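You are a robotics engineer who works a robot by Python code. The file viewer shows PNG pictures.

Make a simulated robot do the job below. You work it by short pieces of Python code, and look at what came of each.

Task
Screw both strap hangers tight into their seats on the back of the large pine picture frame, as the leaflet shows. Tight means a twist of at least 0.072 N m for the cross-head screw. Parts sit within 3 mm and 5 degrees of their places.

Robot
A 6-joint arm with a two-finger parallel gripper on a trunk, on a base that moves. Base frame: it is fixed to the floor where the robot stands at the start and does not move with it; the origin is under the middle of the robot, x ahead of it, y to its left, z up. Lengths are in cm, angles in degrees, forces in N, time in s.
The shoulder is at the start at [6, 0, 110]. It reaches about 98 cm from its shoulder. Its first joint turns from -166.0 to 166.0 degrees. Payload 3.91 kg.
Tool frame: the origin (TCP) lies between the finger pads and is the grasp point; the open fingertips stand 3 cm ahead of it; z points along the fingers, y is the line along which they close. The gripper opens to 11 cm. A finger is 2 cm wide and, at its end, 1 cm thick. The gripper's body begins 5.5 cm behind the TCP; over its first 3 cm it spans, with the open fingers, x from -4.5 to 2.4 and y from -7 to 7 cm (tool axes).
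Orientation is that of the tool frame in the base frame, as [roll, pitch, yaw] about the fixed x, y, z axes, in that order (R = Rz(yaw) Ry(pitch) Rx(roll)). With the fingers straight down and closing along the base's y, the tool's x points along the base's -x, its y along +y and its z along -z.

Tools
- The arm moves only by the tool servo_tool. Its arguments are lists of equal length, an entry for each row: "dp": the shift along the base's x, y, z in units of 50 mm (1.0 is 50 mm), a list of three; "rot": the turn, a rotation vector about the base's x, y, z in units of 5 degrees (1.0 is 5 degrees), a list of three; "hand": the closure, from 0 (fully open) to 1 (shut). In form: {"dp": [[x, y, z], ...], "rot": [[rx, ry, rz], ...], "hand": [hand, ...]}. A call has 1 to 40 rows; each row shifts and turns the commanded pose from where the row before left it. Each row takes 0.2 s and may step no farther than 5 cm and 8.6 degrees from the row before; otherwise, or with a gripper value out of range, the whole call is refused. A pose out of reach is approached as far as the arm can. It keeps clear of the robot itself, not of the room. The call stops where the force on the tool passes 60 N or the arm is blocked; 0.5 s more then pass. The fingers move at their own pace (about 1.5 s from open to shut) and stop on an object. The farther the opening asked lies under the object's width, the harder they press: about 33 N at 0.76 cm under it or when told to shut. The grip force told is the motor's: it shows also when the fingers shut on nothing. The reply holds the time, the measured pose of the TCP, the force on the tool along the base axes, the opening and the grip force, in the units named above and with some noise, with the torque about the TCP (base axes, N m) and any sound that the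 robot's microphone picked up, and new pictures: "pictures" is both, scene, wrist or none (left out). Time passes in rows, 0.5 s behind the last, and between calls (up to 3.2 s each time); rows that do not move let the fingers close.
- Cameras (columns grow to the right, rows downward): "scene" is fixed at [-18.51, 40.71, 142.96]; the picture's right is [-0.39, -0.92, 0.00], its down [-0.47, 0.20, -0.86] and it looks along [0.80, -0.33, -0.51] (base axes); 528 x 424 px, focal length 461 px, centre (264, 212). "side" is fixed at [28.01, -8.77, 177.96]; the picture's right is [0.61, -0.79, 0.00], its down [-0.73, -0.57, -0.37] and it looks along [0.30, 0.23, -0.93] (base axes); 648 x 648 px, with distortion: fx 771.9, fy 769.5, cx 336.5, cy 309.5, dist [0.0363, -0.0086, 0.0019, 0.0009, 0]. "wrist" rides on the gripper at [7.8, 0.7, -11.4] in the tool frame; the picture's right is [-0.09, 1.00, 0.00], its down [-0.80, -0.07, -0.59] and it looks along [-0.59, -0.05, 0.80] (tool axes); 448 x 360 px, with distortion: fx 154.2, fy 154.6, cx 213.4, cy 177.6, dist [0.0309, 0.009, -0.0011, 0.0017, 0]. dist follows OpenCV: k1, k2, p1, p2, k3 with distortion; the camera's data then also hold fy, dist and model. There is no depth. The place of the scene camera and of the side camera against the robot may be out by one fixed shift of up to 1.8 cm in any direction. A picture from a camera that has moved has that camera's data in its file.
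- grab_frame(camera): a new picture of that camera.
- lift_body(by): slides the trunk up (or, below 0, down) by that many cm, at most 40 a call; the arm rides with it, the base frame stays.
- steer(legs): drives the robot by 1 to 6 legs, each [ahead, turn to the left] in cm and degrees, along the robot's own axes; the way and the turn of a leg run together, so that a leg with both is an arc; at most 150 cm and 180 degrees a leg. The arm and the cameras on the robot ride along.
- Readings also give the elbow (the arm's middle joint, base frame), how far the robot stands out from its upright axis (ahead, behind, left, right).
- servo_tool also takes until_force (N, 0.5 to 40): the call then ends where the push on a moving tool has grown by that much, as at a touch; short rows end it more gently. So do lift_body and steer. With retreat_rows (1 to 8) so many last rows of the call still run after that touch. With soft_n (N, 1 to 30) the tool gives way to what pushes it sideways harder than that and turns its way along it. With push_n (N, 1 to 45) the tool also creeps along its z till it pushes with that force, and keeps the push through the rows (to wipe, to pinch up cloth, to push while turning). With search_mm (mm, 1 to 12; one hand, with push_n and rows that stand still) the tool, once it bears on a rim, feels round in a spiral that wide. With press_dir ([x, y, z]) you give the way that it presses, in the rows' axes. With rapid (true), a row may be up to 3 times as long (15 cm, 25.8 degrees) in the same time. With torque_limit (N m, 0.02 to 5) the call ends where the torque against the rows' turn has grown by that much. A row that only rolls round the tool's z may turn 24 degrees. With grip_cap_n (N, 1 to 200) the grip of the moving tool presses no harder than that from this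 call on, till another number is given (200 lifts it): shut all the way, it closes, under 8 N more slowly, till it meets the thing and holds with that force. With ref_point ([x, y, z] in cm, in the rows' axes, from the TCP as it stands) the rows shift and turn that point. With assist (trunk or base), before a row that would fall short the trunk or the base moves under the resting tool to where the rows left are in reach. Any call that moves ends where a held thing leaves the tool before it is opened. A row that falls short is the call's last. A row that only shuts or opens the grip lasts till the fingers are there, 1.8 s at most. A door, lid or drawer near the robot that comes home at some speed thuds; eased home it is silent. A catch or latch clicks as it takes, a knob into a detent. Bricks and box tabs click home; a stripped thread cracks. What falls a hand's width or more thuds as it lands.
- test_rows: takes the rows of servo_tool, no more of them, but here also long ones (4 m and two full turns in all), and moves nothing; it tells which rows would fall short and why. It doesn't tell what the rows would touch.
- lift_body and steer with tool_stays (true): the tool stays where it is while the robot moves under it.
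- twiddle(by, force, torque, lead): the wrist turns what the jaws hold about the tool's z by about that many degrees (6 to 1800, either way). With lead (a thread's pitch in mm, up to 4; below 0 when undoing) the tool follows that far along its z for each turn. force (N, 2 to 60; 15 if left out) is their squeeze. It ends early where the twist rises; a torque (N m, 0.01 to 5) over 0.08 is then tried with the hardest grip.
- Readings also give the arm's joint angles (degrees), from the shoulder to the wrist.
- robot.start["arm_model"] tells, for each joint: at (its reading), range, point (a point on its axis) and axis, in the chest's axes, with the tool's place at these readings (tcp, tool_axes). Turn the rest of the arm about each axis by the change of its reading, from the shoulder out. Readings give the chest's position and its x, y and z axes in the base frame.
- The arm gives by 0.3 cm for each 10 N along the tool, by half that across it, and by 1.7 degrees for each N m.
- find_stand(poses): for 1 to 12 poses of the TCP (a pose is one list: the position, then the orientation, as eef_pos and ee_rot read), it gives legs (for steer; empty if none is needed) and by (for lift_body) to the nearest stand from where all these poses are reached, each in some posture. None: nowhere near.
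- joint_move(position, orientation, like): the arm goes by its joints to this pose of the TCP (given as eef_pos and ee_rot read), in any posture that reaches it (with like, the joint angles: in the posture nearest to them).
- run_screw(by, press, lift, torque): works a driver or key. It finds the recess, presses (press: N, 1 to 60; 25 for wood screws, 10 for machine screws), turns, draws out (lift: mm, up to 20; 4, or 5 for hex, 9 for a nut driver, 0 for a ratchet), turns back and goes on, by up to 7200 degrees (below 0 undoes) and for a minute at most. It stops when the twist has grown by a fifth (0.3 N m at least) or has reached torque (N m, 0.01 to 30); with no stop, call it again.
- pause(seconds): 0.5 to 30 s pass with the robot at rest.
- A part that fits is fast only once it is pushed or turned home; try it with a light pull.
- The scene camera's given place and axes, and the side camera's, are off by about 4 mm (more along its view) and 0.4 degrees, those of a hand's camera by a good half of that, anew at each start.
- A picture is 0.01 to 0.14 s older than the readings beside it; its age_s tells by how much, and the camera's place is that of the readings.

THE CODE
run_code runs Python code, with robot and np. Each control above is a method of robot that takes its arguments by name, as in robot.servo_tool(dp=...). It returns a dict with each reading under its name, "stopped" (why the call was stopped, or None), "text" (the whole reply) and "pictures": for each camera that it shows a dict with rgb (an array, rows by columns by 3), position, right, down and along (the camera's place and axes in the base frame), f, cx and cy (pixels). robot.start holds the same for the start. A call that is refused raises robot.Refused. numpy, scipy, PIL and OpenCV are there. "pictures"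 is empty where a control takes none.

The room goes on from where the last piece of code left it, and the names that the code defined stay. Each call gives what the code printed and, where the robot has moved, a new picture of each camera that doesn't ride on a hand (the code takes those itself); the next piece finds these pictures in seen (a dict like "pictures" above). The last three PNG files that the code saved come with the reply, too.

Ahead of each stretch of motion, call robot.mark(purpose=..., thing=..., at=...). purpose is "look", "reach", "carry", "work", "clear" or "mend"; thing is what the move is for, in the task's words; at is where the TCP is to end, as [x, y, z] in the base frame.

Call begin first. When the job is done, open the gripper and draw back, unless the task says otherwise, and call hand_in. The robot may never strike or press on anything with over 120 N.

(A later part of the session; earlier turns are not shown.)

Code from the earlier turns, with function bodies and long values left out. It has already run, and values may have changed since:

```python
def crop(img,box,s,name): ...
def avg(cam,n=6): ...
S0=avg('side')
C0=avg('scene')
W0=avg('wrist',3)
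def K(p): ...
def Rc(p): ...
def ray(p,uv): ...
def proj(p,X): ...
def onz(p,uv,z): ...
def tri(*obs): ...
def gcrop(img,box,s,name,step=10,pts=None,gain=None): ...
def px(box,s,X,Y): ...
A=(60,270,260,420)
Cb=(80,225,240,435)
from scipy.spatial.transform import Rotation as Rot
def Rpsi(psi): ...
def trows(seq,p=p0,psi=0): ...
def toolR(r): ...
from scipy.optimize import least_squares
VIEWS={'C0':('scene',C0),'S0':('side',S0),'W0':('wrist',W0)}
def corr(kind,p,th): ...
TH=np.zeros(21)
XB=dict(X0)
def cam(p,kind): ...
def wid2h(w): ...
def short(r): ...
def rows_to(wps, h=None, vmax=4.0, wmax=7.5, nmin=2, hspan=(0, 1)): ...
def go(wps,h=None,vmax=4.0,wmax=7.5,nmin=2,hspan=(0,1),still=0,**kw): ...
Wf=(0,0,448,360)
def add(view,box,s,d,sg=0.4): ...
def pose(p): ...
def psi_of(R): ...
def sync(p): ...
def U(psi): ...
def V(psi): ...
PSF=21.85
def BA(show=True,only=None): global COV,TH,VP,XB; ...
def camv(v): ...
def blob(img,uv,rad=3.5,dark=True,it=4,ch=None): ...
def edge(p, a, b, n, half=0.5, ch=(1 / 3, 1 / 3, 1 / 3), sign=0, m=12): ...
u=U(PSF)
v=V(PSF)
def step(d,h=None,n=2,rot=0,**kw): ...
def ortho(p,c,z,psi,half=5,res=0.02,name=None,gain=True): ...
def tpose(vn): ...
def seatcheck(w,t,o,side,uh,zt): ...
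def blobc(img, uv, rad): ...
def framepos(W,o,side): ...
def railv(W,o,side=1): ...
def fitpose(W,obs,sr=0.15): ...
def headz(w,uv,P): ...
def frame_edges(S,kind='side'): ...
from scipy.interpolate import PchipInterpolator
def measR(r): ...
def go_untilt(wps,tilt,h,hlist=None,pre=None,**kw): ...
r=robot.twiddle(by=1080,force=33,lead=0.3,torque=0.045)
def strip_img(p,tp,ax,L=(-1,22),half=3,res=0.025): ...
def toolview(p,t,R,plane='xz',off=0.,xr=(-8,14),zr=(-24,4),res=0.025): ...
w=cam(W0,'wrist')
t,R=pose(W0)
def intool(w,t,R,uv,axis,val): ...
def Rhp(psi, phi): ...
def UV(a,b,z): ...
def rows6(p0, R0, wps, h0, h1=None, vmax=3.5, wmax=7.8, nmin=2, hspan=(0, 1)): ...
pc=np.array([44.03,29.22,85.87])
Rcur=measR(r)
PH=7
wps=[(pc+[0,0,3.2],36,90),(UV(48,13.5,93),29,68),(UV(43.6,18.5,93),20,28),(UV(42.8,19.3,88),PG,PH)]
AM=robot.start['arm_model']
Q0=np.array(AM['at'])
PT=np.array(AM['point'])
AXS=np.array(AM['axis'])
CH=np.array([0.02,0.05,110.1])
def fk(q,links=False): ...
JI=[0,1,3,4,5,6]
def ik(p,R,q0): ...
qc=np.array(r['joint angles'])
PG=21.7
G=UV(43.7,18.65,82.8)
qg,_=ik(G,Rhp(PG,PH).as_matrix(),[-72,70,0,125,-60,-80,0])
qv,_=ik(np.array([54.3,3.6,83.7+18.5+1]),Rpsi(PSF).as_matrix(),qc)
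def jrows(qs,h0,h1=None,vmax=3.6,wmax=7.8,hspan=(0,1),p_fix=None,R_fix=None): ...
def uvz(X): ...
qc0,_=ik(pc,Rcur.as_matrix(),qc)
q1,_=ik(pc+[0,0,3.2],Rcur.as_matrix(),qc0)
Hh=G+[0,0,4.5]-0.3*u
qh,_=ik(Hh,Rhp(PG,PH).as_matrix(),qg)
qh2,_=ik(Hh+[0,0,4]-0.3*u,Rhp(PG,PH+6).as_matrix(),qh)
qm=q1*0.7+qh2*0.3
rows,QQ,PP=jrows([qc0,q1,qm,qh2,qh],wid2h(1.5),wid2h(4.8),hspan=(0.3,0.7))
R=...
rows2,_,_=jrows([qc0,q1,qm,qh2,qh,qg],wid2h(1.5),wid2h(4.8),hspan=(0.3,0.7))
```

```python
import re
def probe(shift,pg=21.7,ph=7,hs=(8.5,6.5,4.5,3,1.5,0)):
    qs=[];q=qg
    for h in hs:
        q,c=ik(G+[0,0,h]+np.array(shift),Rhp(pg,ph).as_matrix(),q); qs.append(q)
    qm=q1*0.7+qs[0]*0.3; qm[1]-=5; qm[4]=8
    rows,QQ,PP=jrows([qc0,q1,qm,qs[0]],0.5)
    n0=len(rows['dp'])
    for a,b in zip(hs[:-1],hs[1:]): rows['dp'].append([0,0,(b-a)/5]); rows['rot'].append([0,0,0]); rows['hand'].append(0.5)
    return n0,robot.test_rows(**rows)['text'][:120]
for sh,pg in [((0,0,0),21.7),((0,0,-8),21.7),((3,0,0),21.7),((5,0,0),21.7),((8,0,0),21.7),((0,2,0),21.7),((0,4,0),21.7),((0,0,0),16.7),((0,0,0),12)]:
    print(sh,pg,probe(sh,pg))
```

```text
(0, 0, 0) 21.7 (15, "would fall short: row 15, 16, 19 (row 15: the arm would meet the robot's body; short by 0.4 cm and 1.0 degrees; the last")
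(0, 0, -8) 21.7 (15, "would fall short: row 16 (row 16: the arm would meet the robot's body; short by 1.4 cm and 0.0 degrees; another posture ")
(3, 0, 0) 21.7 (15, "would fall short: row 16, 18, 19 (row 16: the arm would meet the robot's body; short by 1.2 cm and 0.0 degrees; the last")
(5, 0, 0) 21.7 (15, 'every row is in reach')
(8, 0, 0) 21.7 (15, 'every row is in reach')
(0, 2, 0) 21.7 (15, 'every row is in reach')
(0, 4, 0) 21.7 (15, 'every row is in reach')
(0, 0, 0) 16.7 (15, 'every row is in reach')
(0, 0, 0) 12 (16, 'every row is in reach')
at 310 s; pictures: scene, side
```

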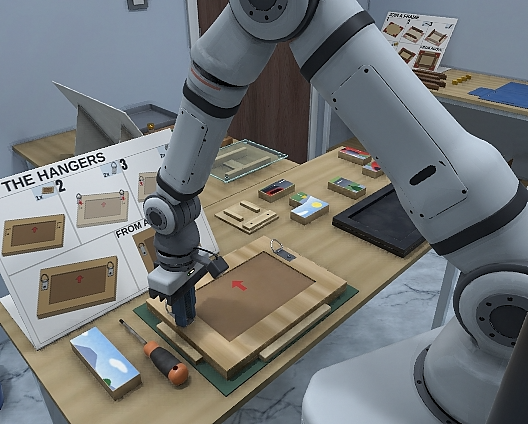

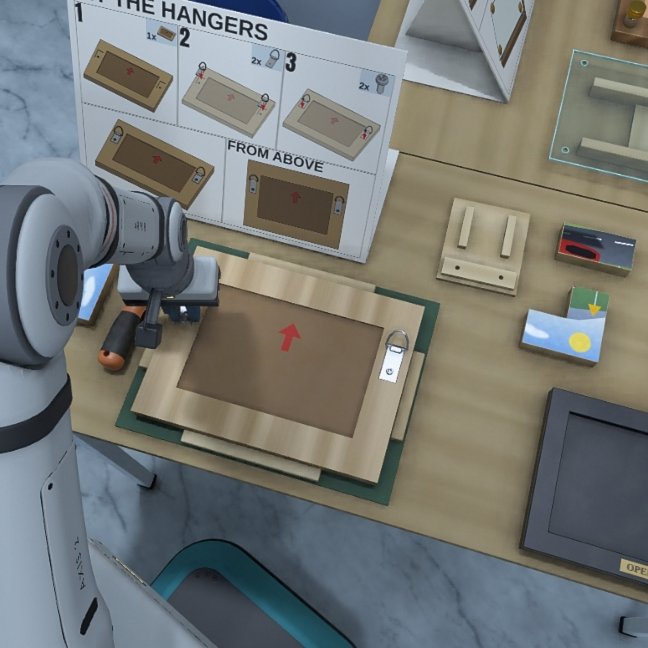

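```python
PG=16.7; PH=7
G=UV(43.9,18.7,82.8); Hh=G+[0,0,3.2]
q1,_=ik(pc+[0,0,3.6],Rcur.as_matrix(),qc0)
qh,_=ik(Hh,Rhp(PG,PH).as_matrix(),qg); qh2,_=ik(Hh+[0,0,4.5]-0.4*u+0.6*v,Rhp(PG-1,PH+6).as_matrix(),qh)
qm=q1*0.7+qh2*0.3; qm[1]-=5.5; qm[4]=8
rows,QQ,PP=jrows([qc0,q1,qm,qh2,qh],wid2h(1.5),wid2h(4.9),hspan=(0.3,0.7),vmax=3.0,wmax=7.0)
for q,(p,R) in list(zip(QQ,PP))[::2]: print(q[JI].round(0),'tcp',uvz(p),'tip',uvz(p+R@[1,0,2.6]),'cam',uvz(p+R@[9.3,0.7,-11]))
tt=dict(dp=rows['dp']+[[0,0,-1.6/5]]*2+[[0,0,-0.3/5]],rot=rows['rot']+[[0,0,0]]*3,hand=rows['hand']+[rows['hand'][-1]]*3)
txt=robot.test_rows(**tt)['text']; print(len(rows['dp']),txt)
if txt.startswith('every'):
    robot.mark(purpose='reach',thing='screwdriver',at=G.round(2).tolist())
    r=robot.servo_tool(**rows); short(r); print(r['text'][-400:]); print(qh.round(1),Hh,Rhp(PG,PH).as_euler('xyz',degrees=True))
    W34=avg('wrist',8); C34=avg('scene',6); S34=avg('side',4); t,R=pose(W34); print(uvz(t),t)
    crop(W34['rgb'],(0,0,448,260),2.8,'a.png')
    gcrop(C34['rgb'],(100,300,300,424),6,'b.png')
    gcrop(S34['rgb'],(30,280,200,480),6,'c.png')
```

```text
[-37.  40. 114.   1.  26.  -2.] tcp [51.7 10.7 85.9] tip [50.8 10.5 83.3] cam [42.7  8.7 96.9]
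[-37.  37. 115.   1.  29.  -2.] tcp [51.7 10.7 88.8] tip [50.8 10.5 86.2] cam [42.7  8.7 99.8]
[-42.  35. 118.   4.  15.   0.] tcp [52.6 15.5 89.2] tip [52.2 15.5 86.4] cam [41.7 12.7 98.1]
[-48.  35. 122.   7.  -2.   2.] tcp [53.1 20.8 89.6] tip [53.2 21.  86.8] cam [40.5 17.2 95.7]
[-55.  36. 127.  16. -21.   3.] tcp [51.8 25.1 90. ] tip [52.5 25.6 87.3] cam [38.1 21.9 93.2]
[-62.  38. 132.  30. -39.   5.] tcp [49.2 26.1 89.6] tip [50.3 26.7 87.1] cam [34.8 25.  90.3]
[-69.  42. 136.  44. -56.   6.] tcp [46.4 24.  89.5] tip [48.1 24.2 87.2] cam [32.2 25.  87.6]
[-73.  47. 140.  54. -72.   8.] tcp [44.2 20.8 90.1] tip [46.3 20.7 88.2] cam [30.8 23.  85.4]
[-74.  57. 139.  57. -89.  13.] tcp [43.7 19.  88.9] tip [46.1 18.7 87.5] cam [31.4 20.9 81.5]
[-73.  63. 136.  56. -93.  16.] tcp [43.9 18.7 86. ] tip [46.3 18.5 84.7] cam [32.  20.5 78.1]
18 every row is in reach
{'stopped': None, 'clock': 314.4, 'eef_pos': [33.73, 33.66, 86.04], 'ee_rot': [178.8, 82.9, -164.4], 'ft_force': [0.2, 0.0, 0.1], 'ft_torque': [-0.03, -0.01, -0.01], 'grip_width': 4.88, 'grip_force': 0.1, 'joint angles': [-73.3, 63.1, 0.0, 135.8, 56.0, -93.6, 15.9]}
8
grip_force: 0.1
joint angles: [-73.3, 63.1, 0.0, 135.8, 56.0, -93.6, 15.9]
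elbow: [16.76, 35.98, 124.73]
joints allow a turn about the tool's z of: [150.0, -180.0]
trunk travel left (down, up): [-52.5, 8.5]
robot x, y, heading: [-0.04, 0.24, 0.2]
stands out: [37.7, 26.0, 43.3, 26.3]
chest position: [-0.0, 0.05, 110.11]
chest axes: [[1.0, 0.0001, 0.0001], [-0.0001, 1.0, 0.0], [-0.0001, 0.0, 1.0]]
[-73.4  63.3   0.  135.6  56.2 -93.5  15.7] [33.78655751 33.6952301  86.        ] [ 180.    83.  -163.3]
[43.9 18.7 86.2] [33.77087174 33.72080336 86.18207353]
at 314 s; pictures: scene, side, a.png, b.png, c.png
```

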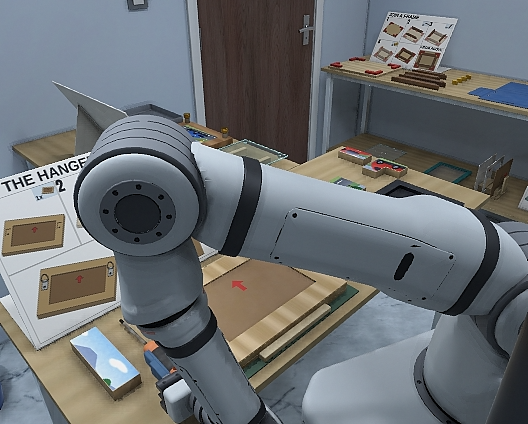

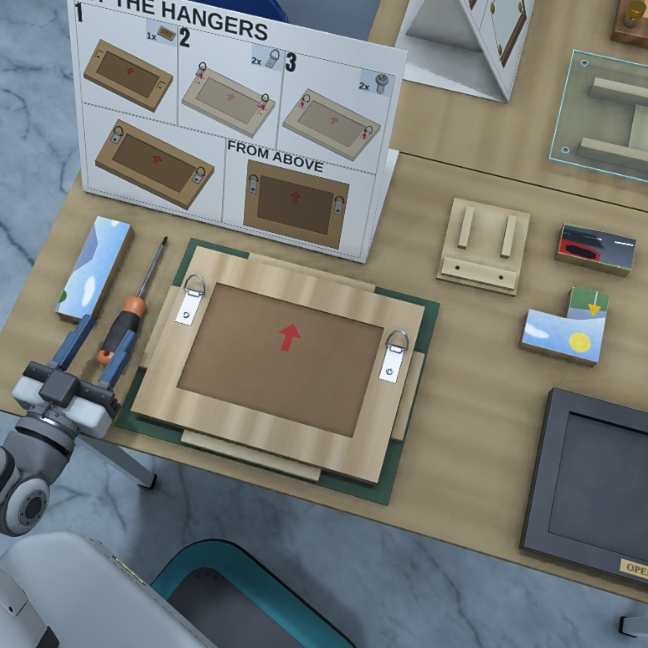

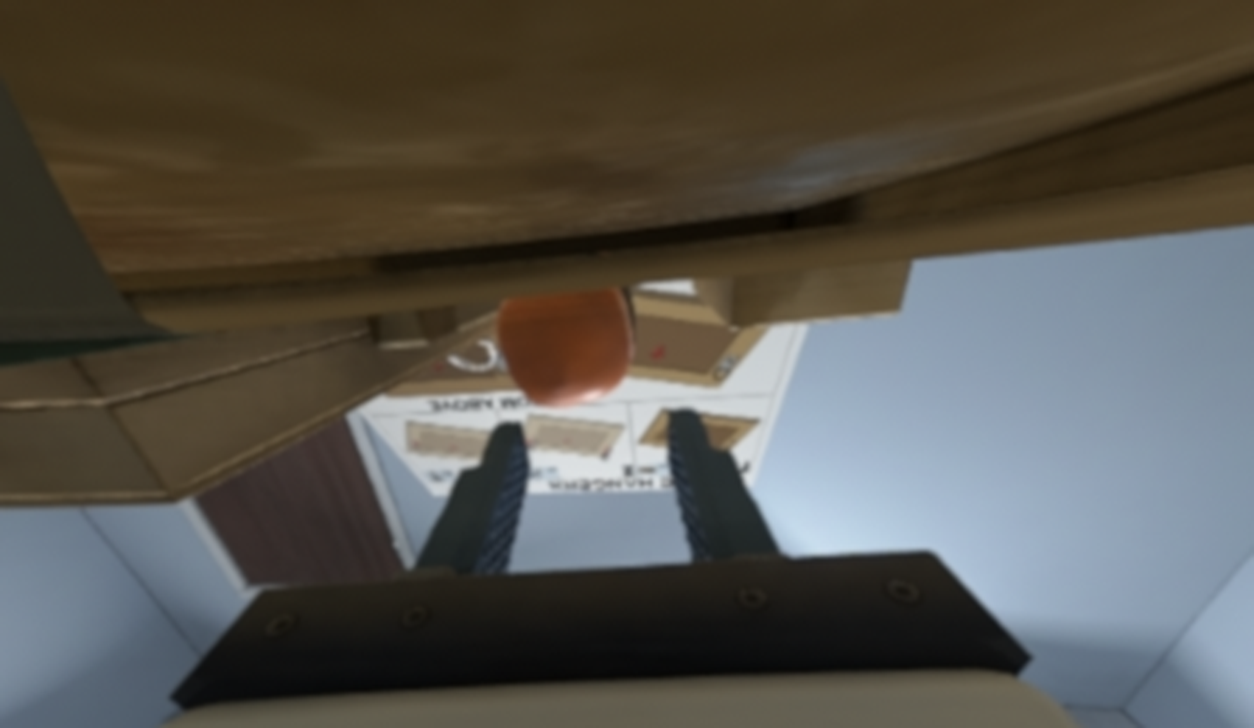

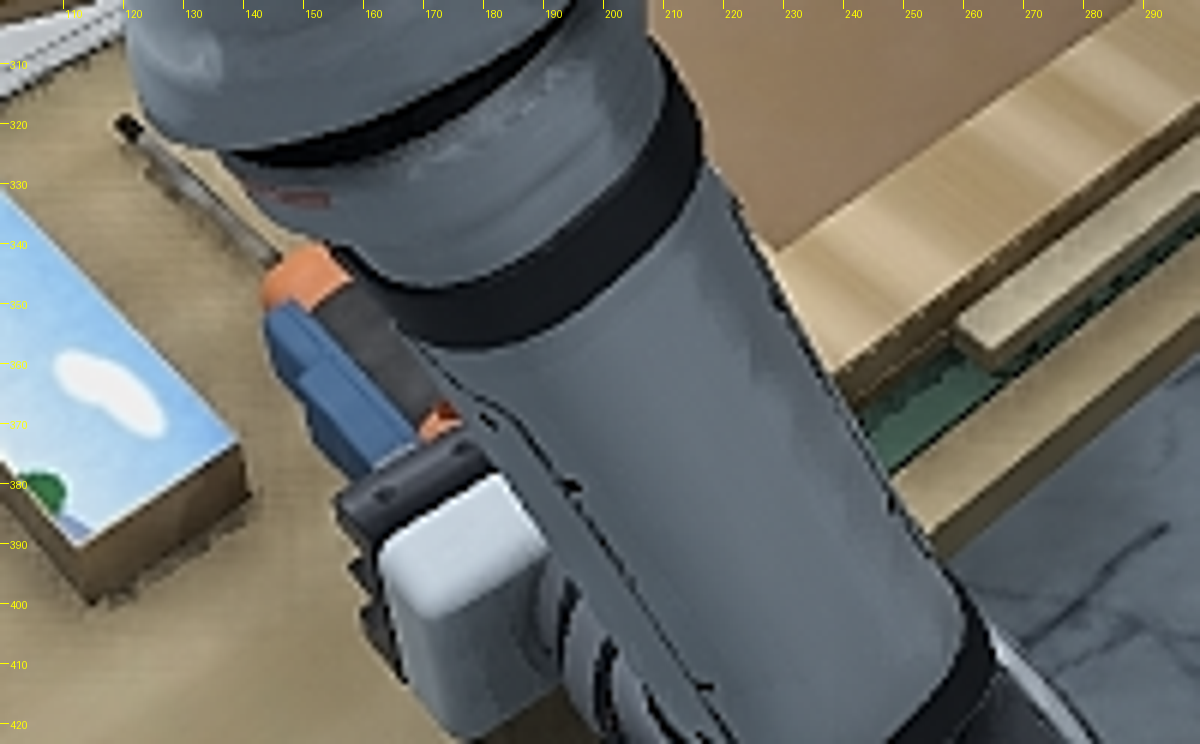

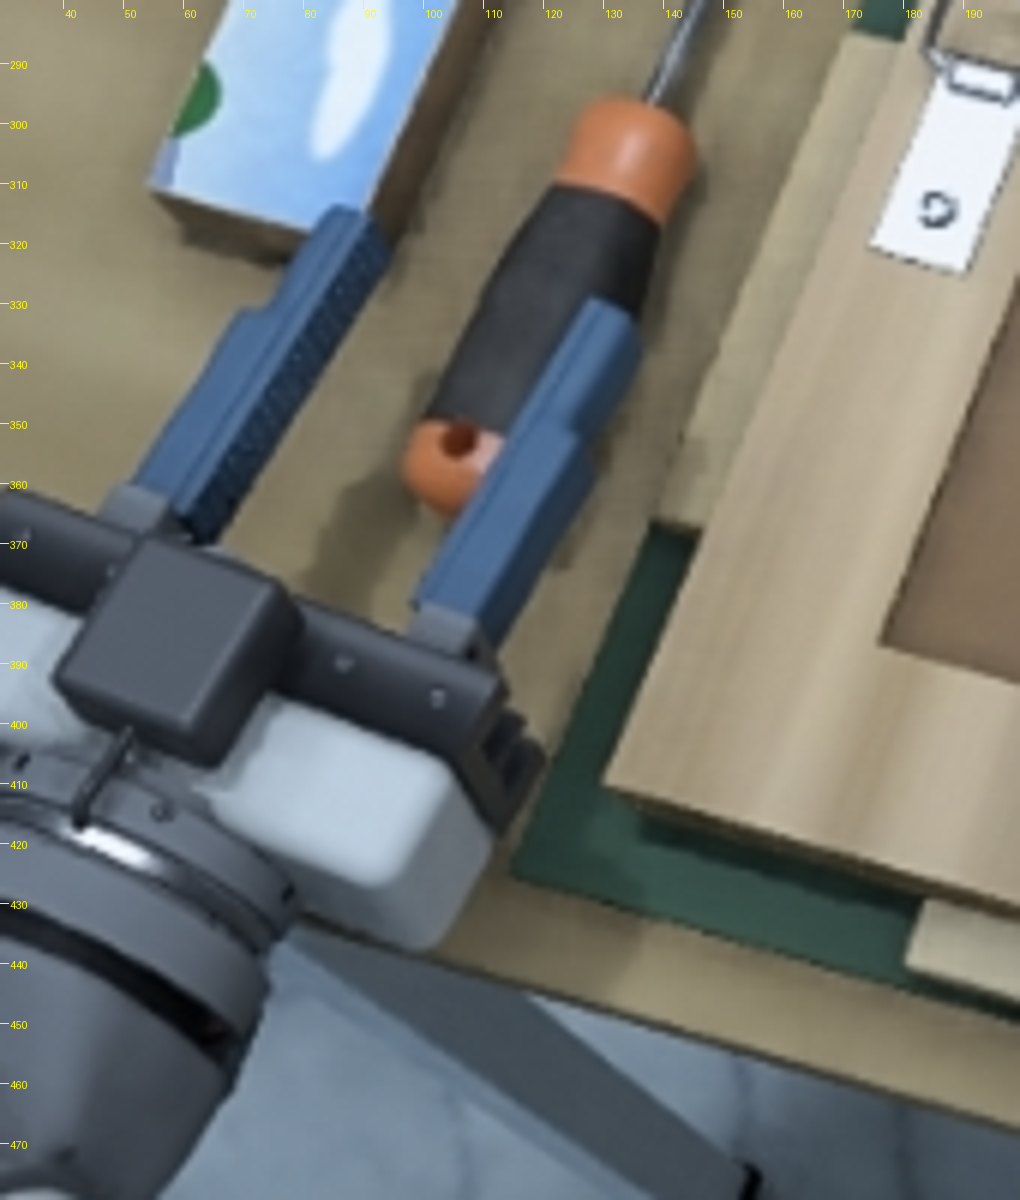

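```python
w=cam(W34,'wrist'); t,R=pose(W34)
dax=np.array([-np.cos(np.radians(21.62)),-np.sin(np.radians(21.62)),np.tan(np.radians(3.55))]); dax/=np.linalg.norm(dax)
DT=np.array([51.49,40.39,81.11])-0.04*v
circ=[DT+dax*s+rr*(np.cos(a)*v+np.sin(a)*np.array([0,0,1.])) for s,rr in ((19.5,1.65),(15,1.65)) for a in np.linspace(0,2*np.pi,17)[:-1]]
pts=[XB['fBL'],XB['fBL']-[0,0,2.5],XB['bA'],XB['bB'],XB['fTL']]+circ
gcrop(W34['rgb'],(30,80,350,190),4,'a.png',pts=proj(w,pts),gain=1)
fp=[t+R@np.array([x,y,2.54]) for x in (-1,1) for y in (-3.44,-2.44,2.44,3.44)]+[t+R@np.array([x,-5.5,z]) for x in (-2.4,2.4) for z in (-6.15,-8.1)]
gcrop(S34['rgb'],(50,300,160,450),8,'b.png',pts=proj(cam(S34,'side'),fp))
gcrop(C34['rgb'],(130,335,200,424),12,'c.png',pts=proj(cam(C34,'scene'),[t+R@np.array([x,y,2.54]) for x in (-1,1) for y in (2.44,3.44)]+[t+R@np.array([x,5.5,z]) for x in (-2.4,2.4) for z in (-6.15,-8.1)]))
print(uvz(w['position']))
```

```text
[31.9 20.5 80. ]
at 314 s; pictures: a.png, b.png, c.png
```

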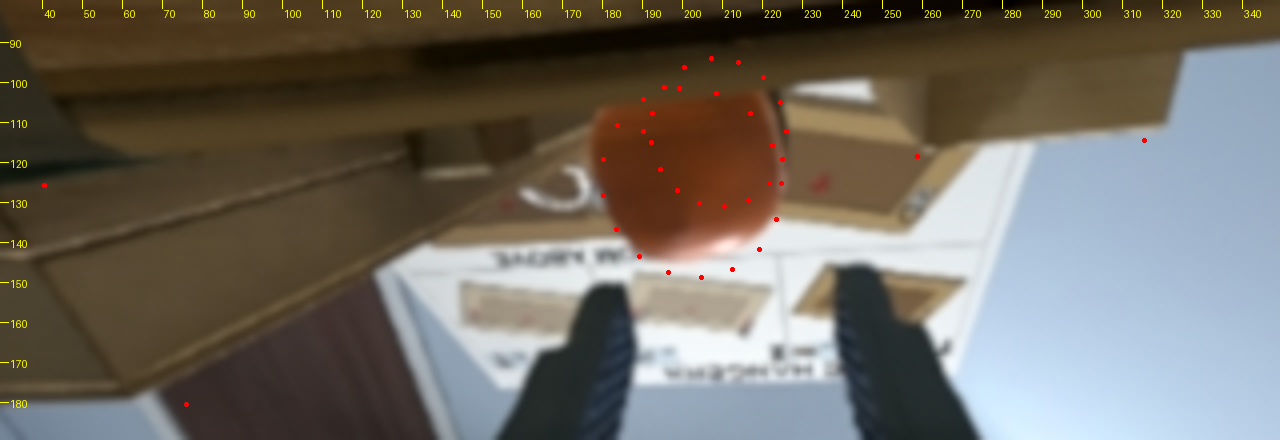

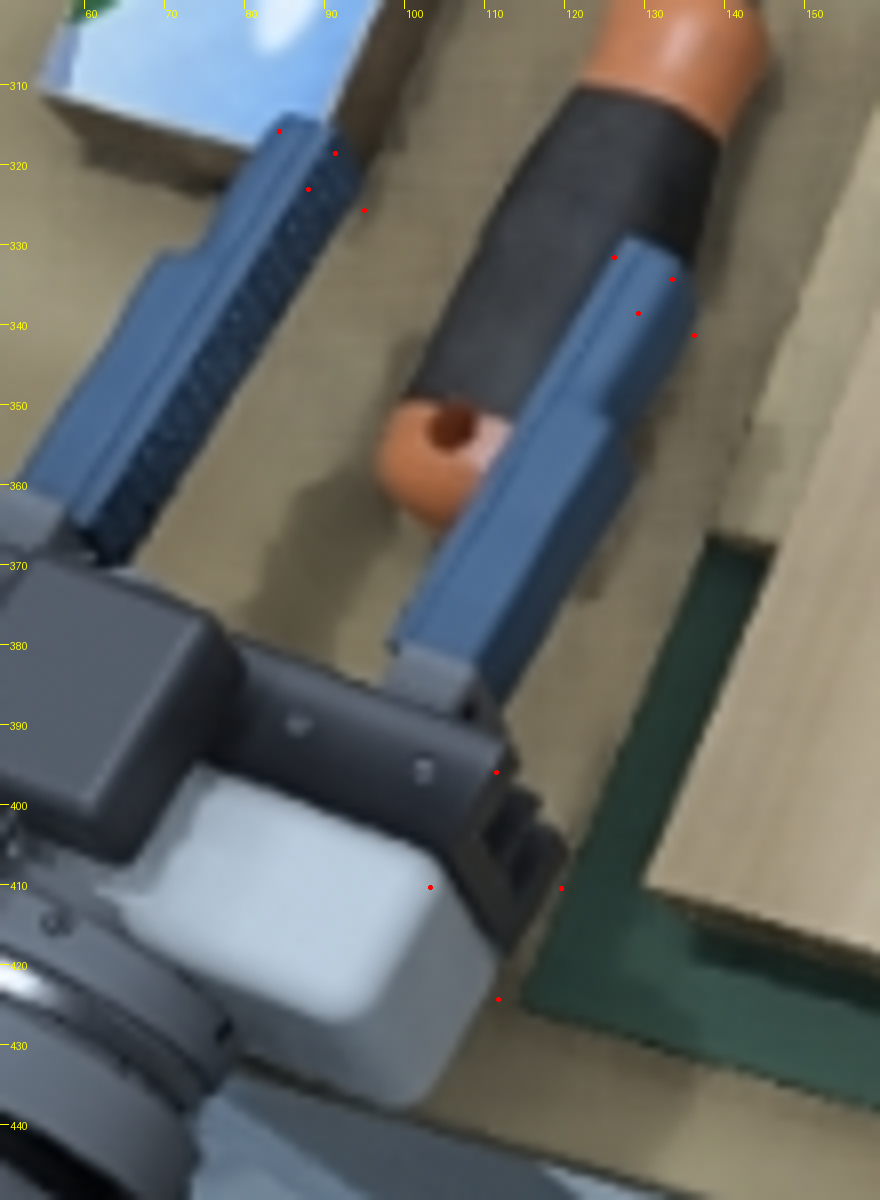

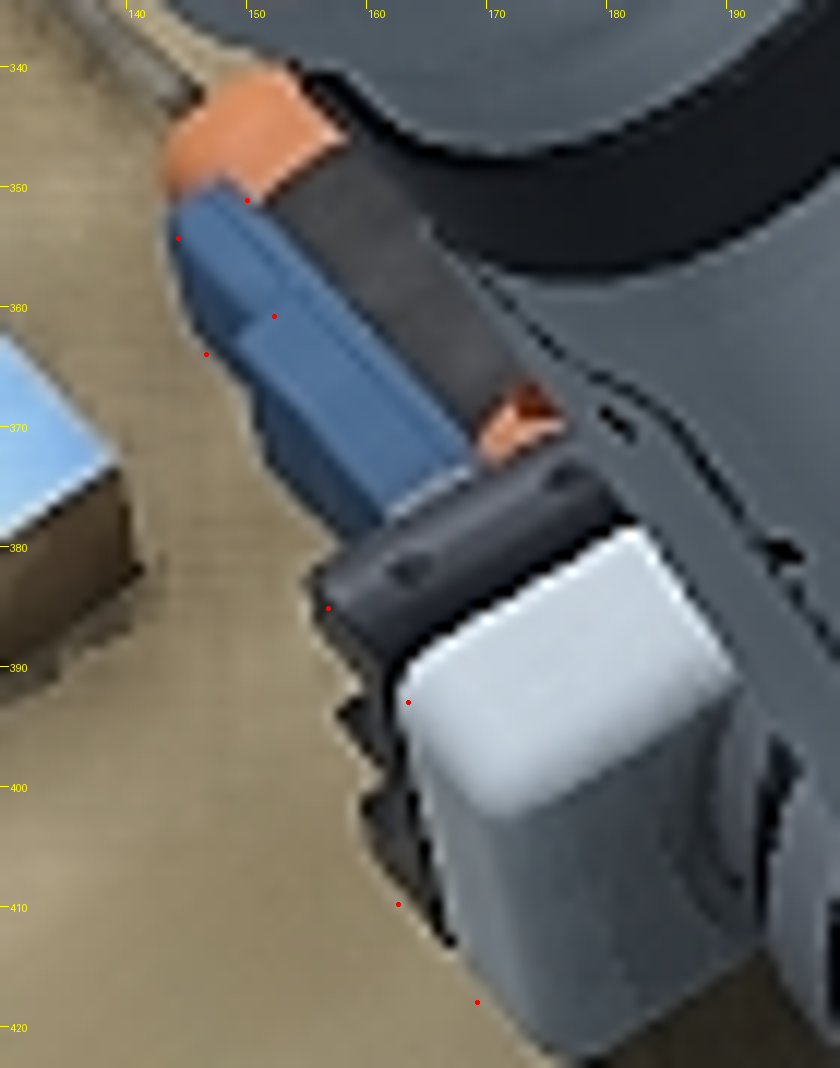

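```python
XB_old={k:x.copy() for k,x in XB.items()}; TH_old=TH.copy(); VP_old=dict(VP)
gcrop(W34['rgb'],(40,160,90,190),18,'a.png',gain=1,step=5)
gcrop(W34['rgb'],(240,85,335,125),11,'b.png',gain=1,step=5)
VIEWS['W34']=('wrist',W34); Qb=(30,80,350,190)
add('W34',Qb,4,{'fBL':(131,397),'bB':(1167,124),'bA':(930,145)},1.2)
BA(only=['fBL','bA','bB','hL','hR','tip','mBL'])
w=camv('W34'); t,R=tpose('W34'); print(uvz(t),t)
dz=XB['tip']-XB_old['tip']; print(dz, XB['hang']-XB_old['hang'])
DT2=DT+ (XB['tip']-XB_old['tip']+XB['hang']-XB_old['hang'])/2
circ=[DT2+dax*s+rr*(np.cos(a)*v+np.sin(a)*np.array([0,0,1.])) for s,rr in ((19.5,1.65),) for a in np.linspace(0,2*np.pi,25)[:-1]]
gcrop(W34['rgb'],(30,80,350,190),4,'c.png',pts=proj(w,[XB['fBL'],XB['bA'],XB['bB']]+circ+[t+R@np.array([x,y,3.0]) for x in (-1,1) for y in (-2.44,2.44)]),gain=1)
```

```text
cost 56.0 n 467
th [-1.   -0.5  -0.2   0.08 -0.09  0.28  0.19  0.14 -0.19 -0.15  0.11  0.11  0.13  0.07  0.25  0.04 -0.16  0.58 -0.1   0.03  0.25]
sd [0.34 0.29 0.34 0.25 0.26 0.38 0.11 0.11 0.11 0.27 0.26 0.35 0.16 0.14 0.07 0.04 0.07 0.07 0.12 0.07 0.08]
W0 [ 0.02  0.   -0.01  0.   -0.02 -0.01]
W1 [ 0.03 -0.05  0.01 -0.01 -0.01  0.  ]
W2 [-0.04  0.04 -0.05  0.01  0.01  0.02]
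W4 [-0.1   0.04 -0.02  0.02  0.03 -0.01]
W8 [-0.   -0.03  0.07 -0.01  0.01 -0.  ]
W10 [ 0.09 -0.02 -0.02 -0.01 -0.02  0.01]
W13 [ 0.    0.01  0.03  0.01 -0.    0.  ]
W34 [-0.01 -0.01  0.02 -0.    0.    0.  ]
fBL [30.09 26.1  82.85] [0.07 0.07 0.07]
bA [35.54 39.09 82.36] [0.07 0.08 0.09]
bB [33.7  43.53 82.42] [0.07 0.08 0.08]
hL [43.93 29.33 82.78] [0.06 0.06 0.11]
hR [54.24  3.71 82.78] [0.06 0.05 0.11]
tip [51.46 40.42 80.77] [0.17 0.15 0.24]
mBL [27.57 27.23 80.36] [0.08 0.08 0.09]
[('C0', 'neck', [1.8, 0.7]), ('S0', 'neck', [-0.3, -1.3]), ('W2', 'qC', [-0.5, 1.6]), ('W8', 'qB', [-1.3, -0.0])]
[43.9 18.7 86.2] [33.79442555 33.7166073  86.17830927]
[-0.03206257  0.03265848 -0.45893368] [-0.0505999   0.02045059 -0.45025714]
at 314 s; pictures: a.png, b.png, c.png
```

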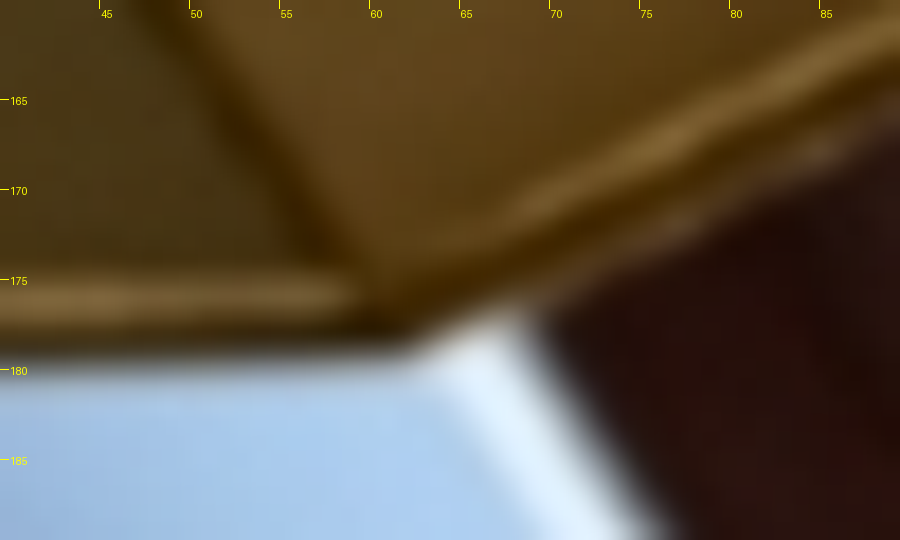

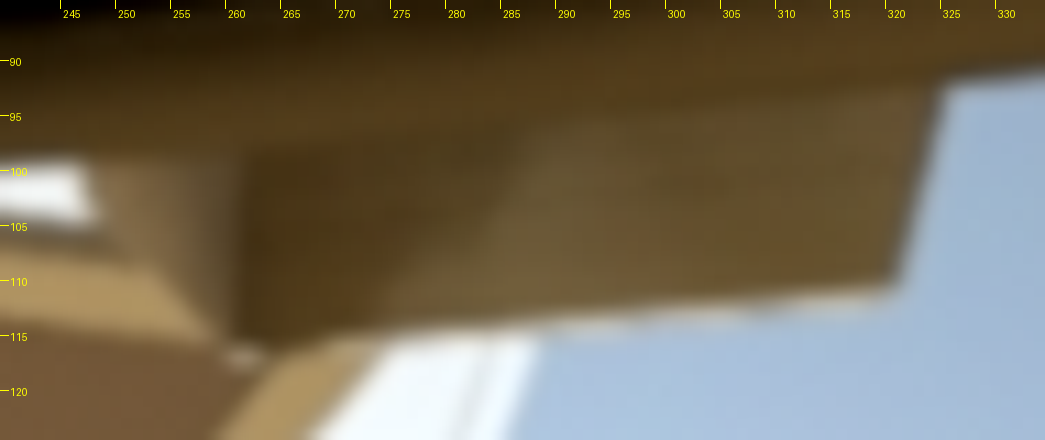

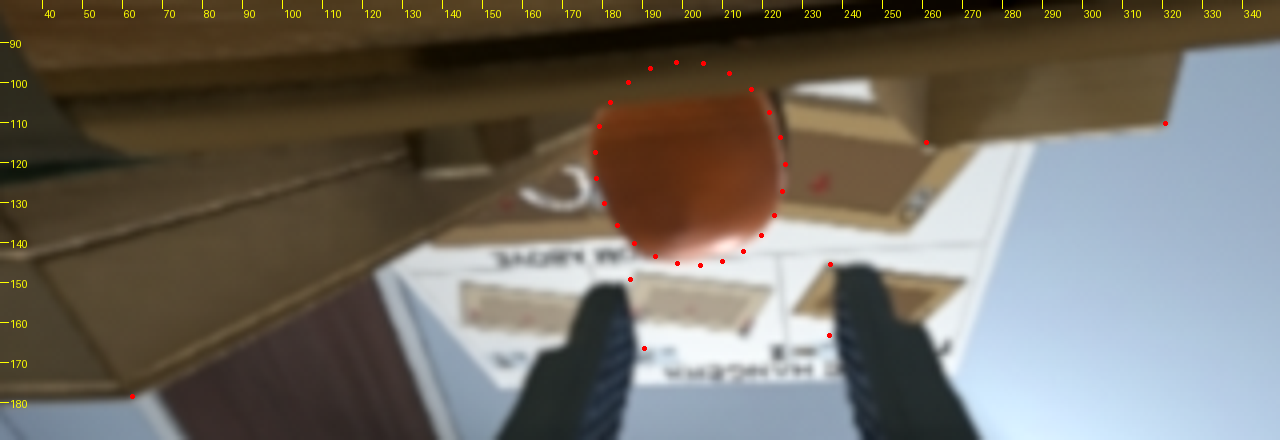

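```python
tnow=(t+np.array(r['eef_pos'])+Hh)/3; tnow[2]=86.12
G=UV(43.7,18.8,82.36); d=G-tnow; print(d)
fr=[(.4,.12),(.4,.14),(.2,.14),(0,.14),(0,.13),(0,.11),(0,.08),(0,.06),(0,.04),(0,.04)]
rows=dict(dp=[[d[0]*a/5,d[1]*a/5,d[2]*b/5] for a,b in fr],rot=[[0,0,0]]*10,hand=[wid2h(4.9)]*10)
txt=robot.test_rows(**rows)['text']; print(txt)
if txt.startswith('every'):
    robot.mark(purpose='reach',thing='screwdriver',at=G.round(2).tolist())
    r=robot.servo_tool(**rows,until_force=4); short(r)
    W35=avg('wrist',6); C35=avg('scene',6); S35=avg('side',4); t,R=pose(W35); print(uvz(t),t)
    crop(W35['rgb'],(0,0,448,260),2.8,'a.png')
    gcrop(C35['rgb'],(120,320,220,424),10,'b.png')
    gcrop(S35['rgb'],(50,300,160,450),8,'c.png')
```

```text
[-0.20662025  0.02299819 -3.76      ]
every row is in reach
{'stopped': None, 'clock': 316.8, 'eef_pos': [33.55, 33.77, 82.19], 'ee_rot': [178.8, 82.8, -164.4], 'ft_force': [0.0, 0.2, -0.5], 'ft_torque': [-0.03, 0.03, 0.0], 'grip_width': 4.88, 'grip_force': 0.0, 'joint angles': [-73.8, 69.2, 0.0, 131.8, 56.6, -94.6, 17.8]}
[43.7 18.9 82.2] [33.55426567 33.76379123 82.23975662]
at 317 s; pictures: scene, side, a.png, b.png, c.png
```

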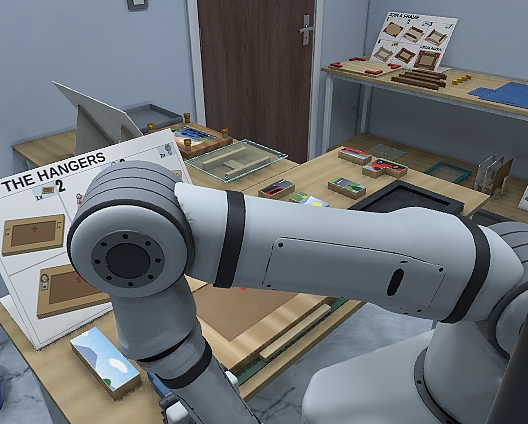

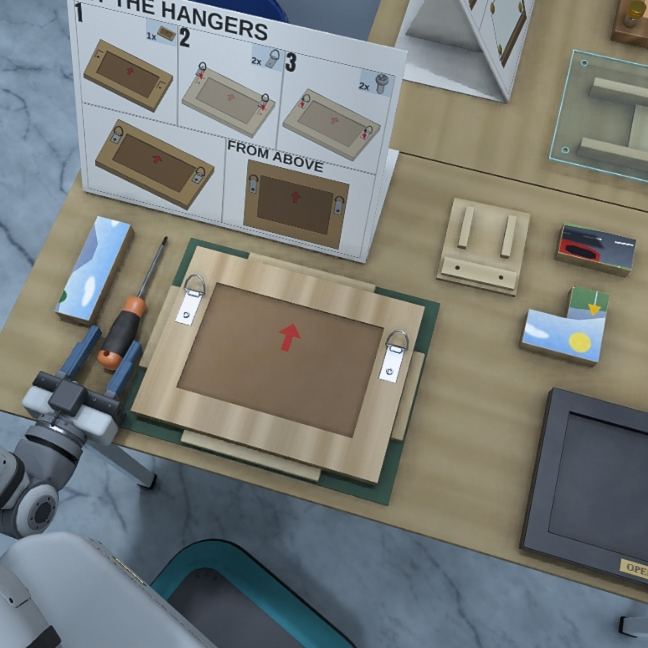

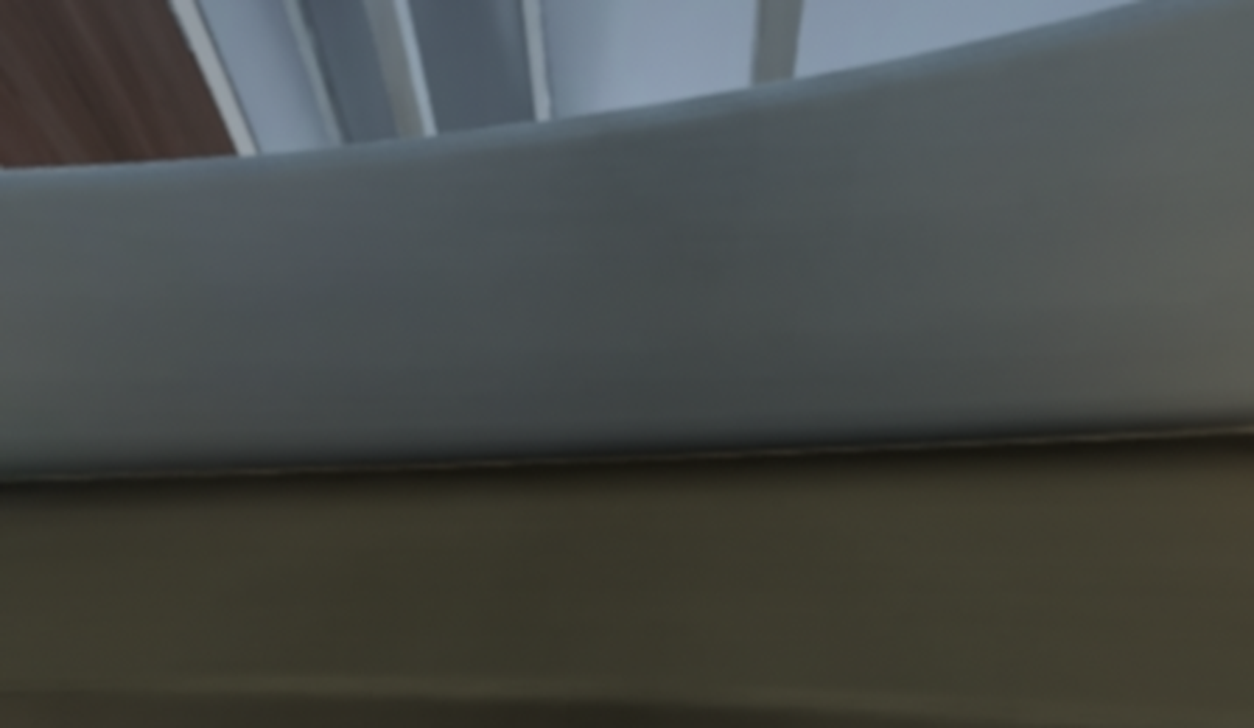

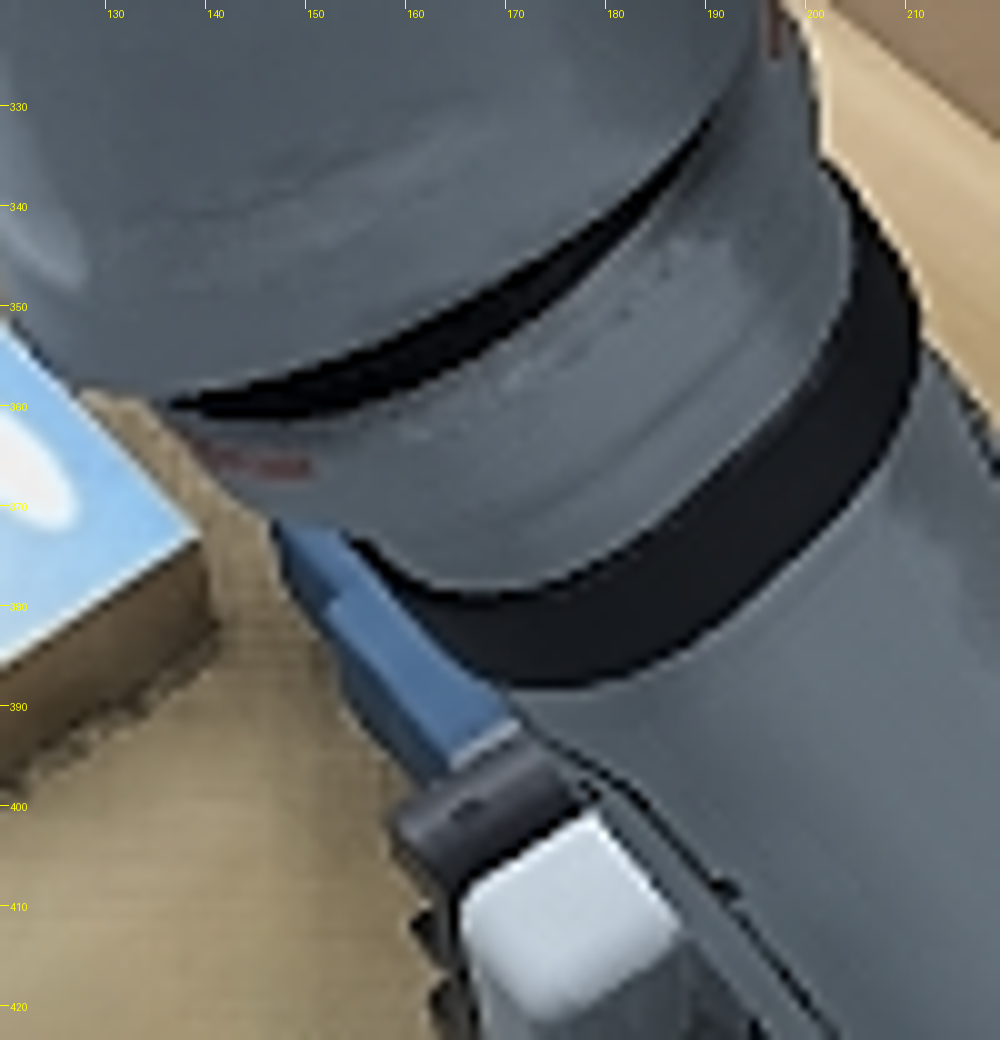

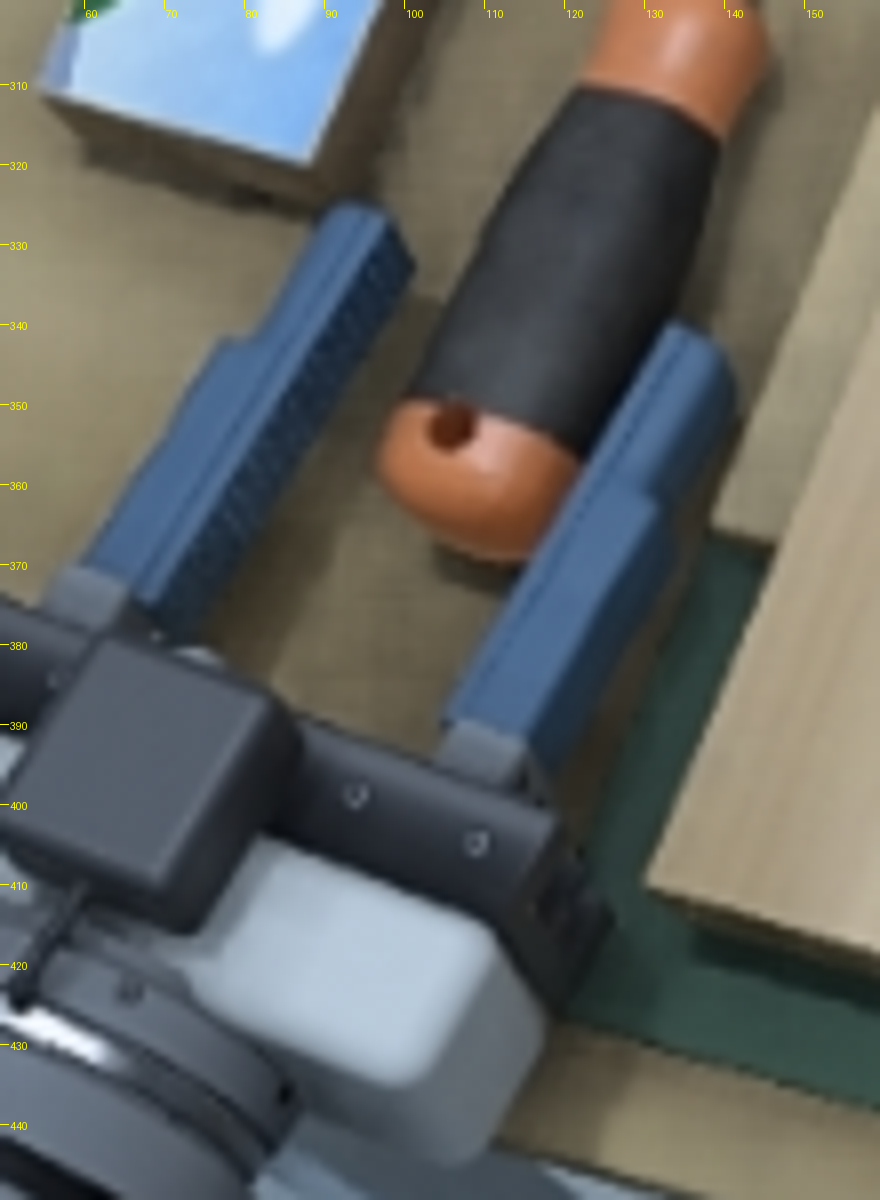

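```python
d=0.5*U(PG)
robot.mark(purpose='reach',thing='screwdriver',at=(t+d).round(2).tolist())
r=robot.servo_tool(dp=[(d/10).tolist()]*2+[[0,0,0]]*4,rot=[[0,0,0]]*6,hand=[wid2h(4.6),wid2h(4.3),wid2h(3.6),1.0,1.0,1.0],grip_cap_n=200); print(r['text'])
S36=avg('side',6); W36=avg('wrist',1); t,R=pose(W36); print(uvz(t),t)
GRASP=(np.array(r['eef_pos'])+t)/2; GR=Rot.from_matrix(R); GQ=np.array(r['joint angles'])
gcrop(S36['rgb'],(50,220,200,450),5.5,'c.png')
```

```text
clock: 318.5
eef_pos: [34.06, 33.66, 82.24]
ee_rot: [179.0, 83.0, -164.2]
ft_force: [-0.4, -0.8, 0.3]
mean force: [-0.05, 0.04, 0.83]
ft_torque: [0.02, 0.02, 0.0]
grip_width: 3.34
grip_force: 33.0
joint angles: [-72.9, 69.1, 0.0, 131.6, 55.6, -94.7, 17.2]
elbow: [17.47, 36.5, 121.0]
joints allow a turn about the tool's z of: [150.0, -190.0]
trunk travel left (down, up): [-52.5, 8.5]
robot x, y, heading: [-0.04, 0.24, 0.2]
stands out: [37.8, 26.0, 44.6, 26.3]
chest position: [0.01, 0.05, 110.11]
chest axes: [[1.0, 0.0001, 0.0], [-0.0001, 1.0, 0.0], [0.0, 0.0, 1.0]]
[44.2 18.7 82.4] [34.09301066 33.79017482 82.39833725]
at 319 s; pictures: scene, side, c.png
```

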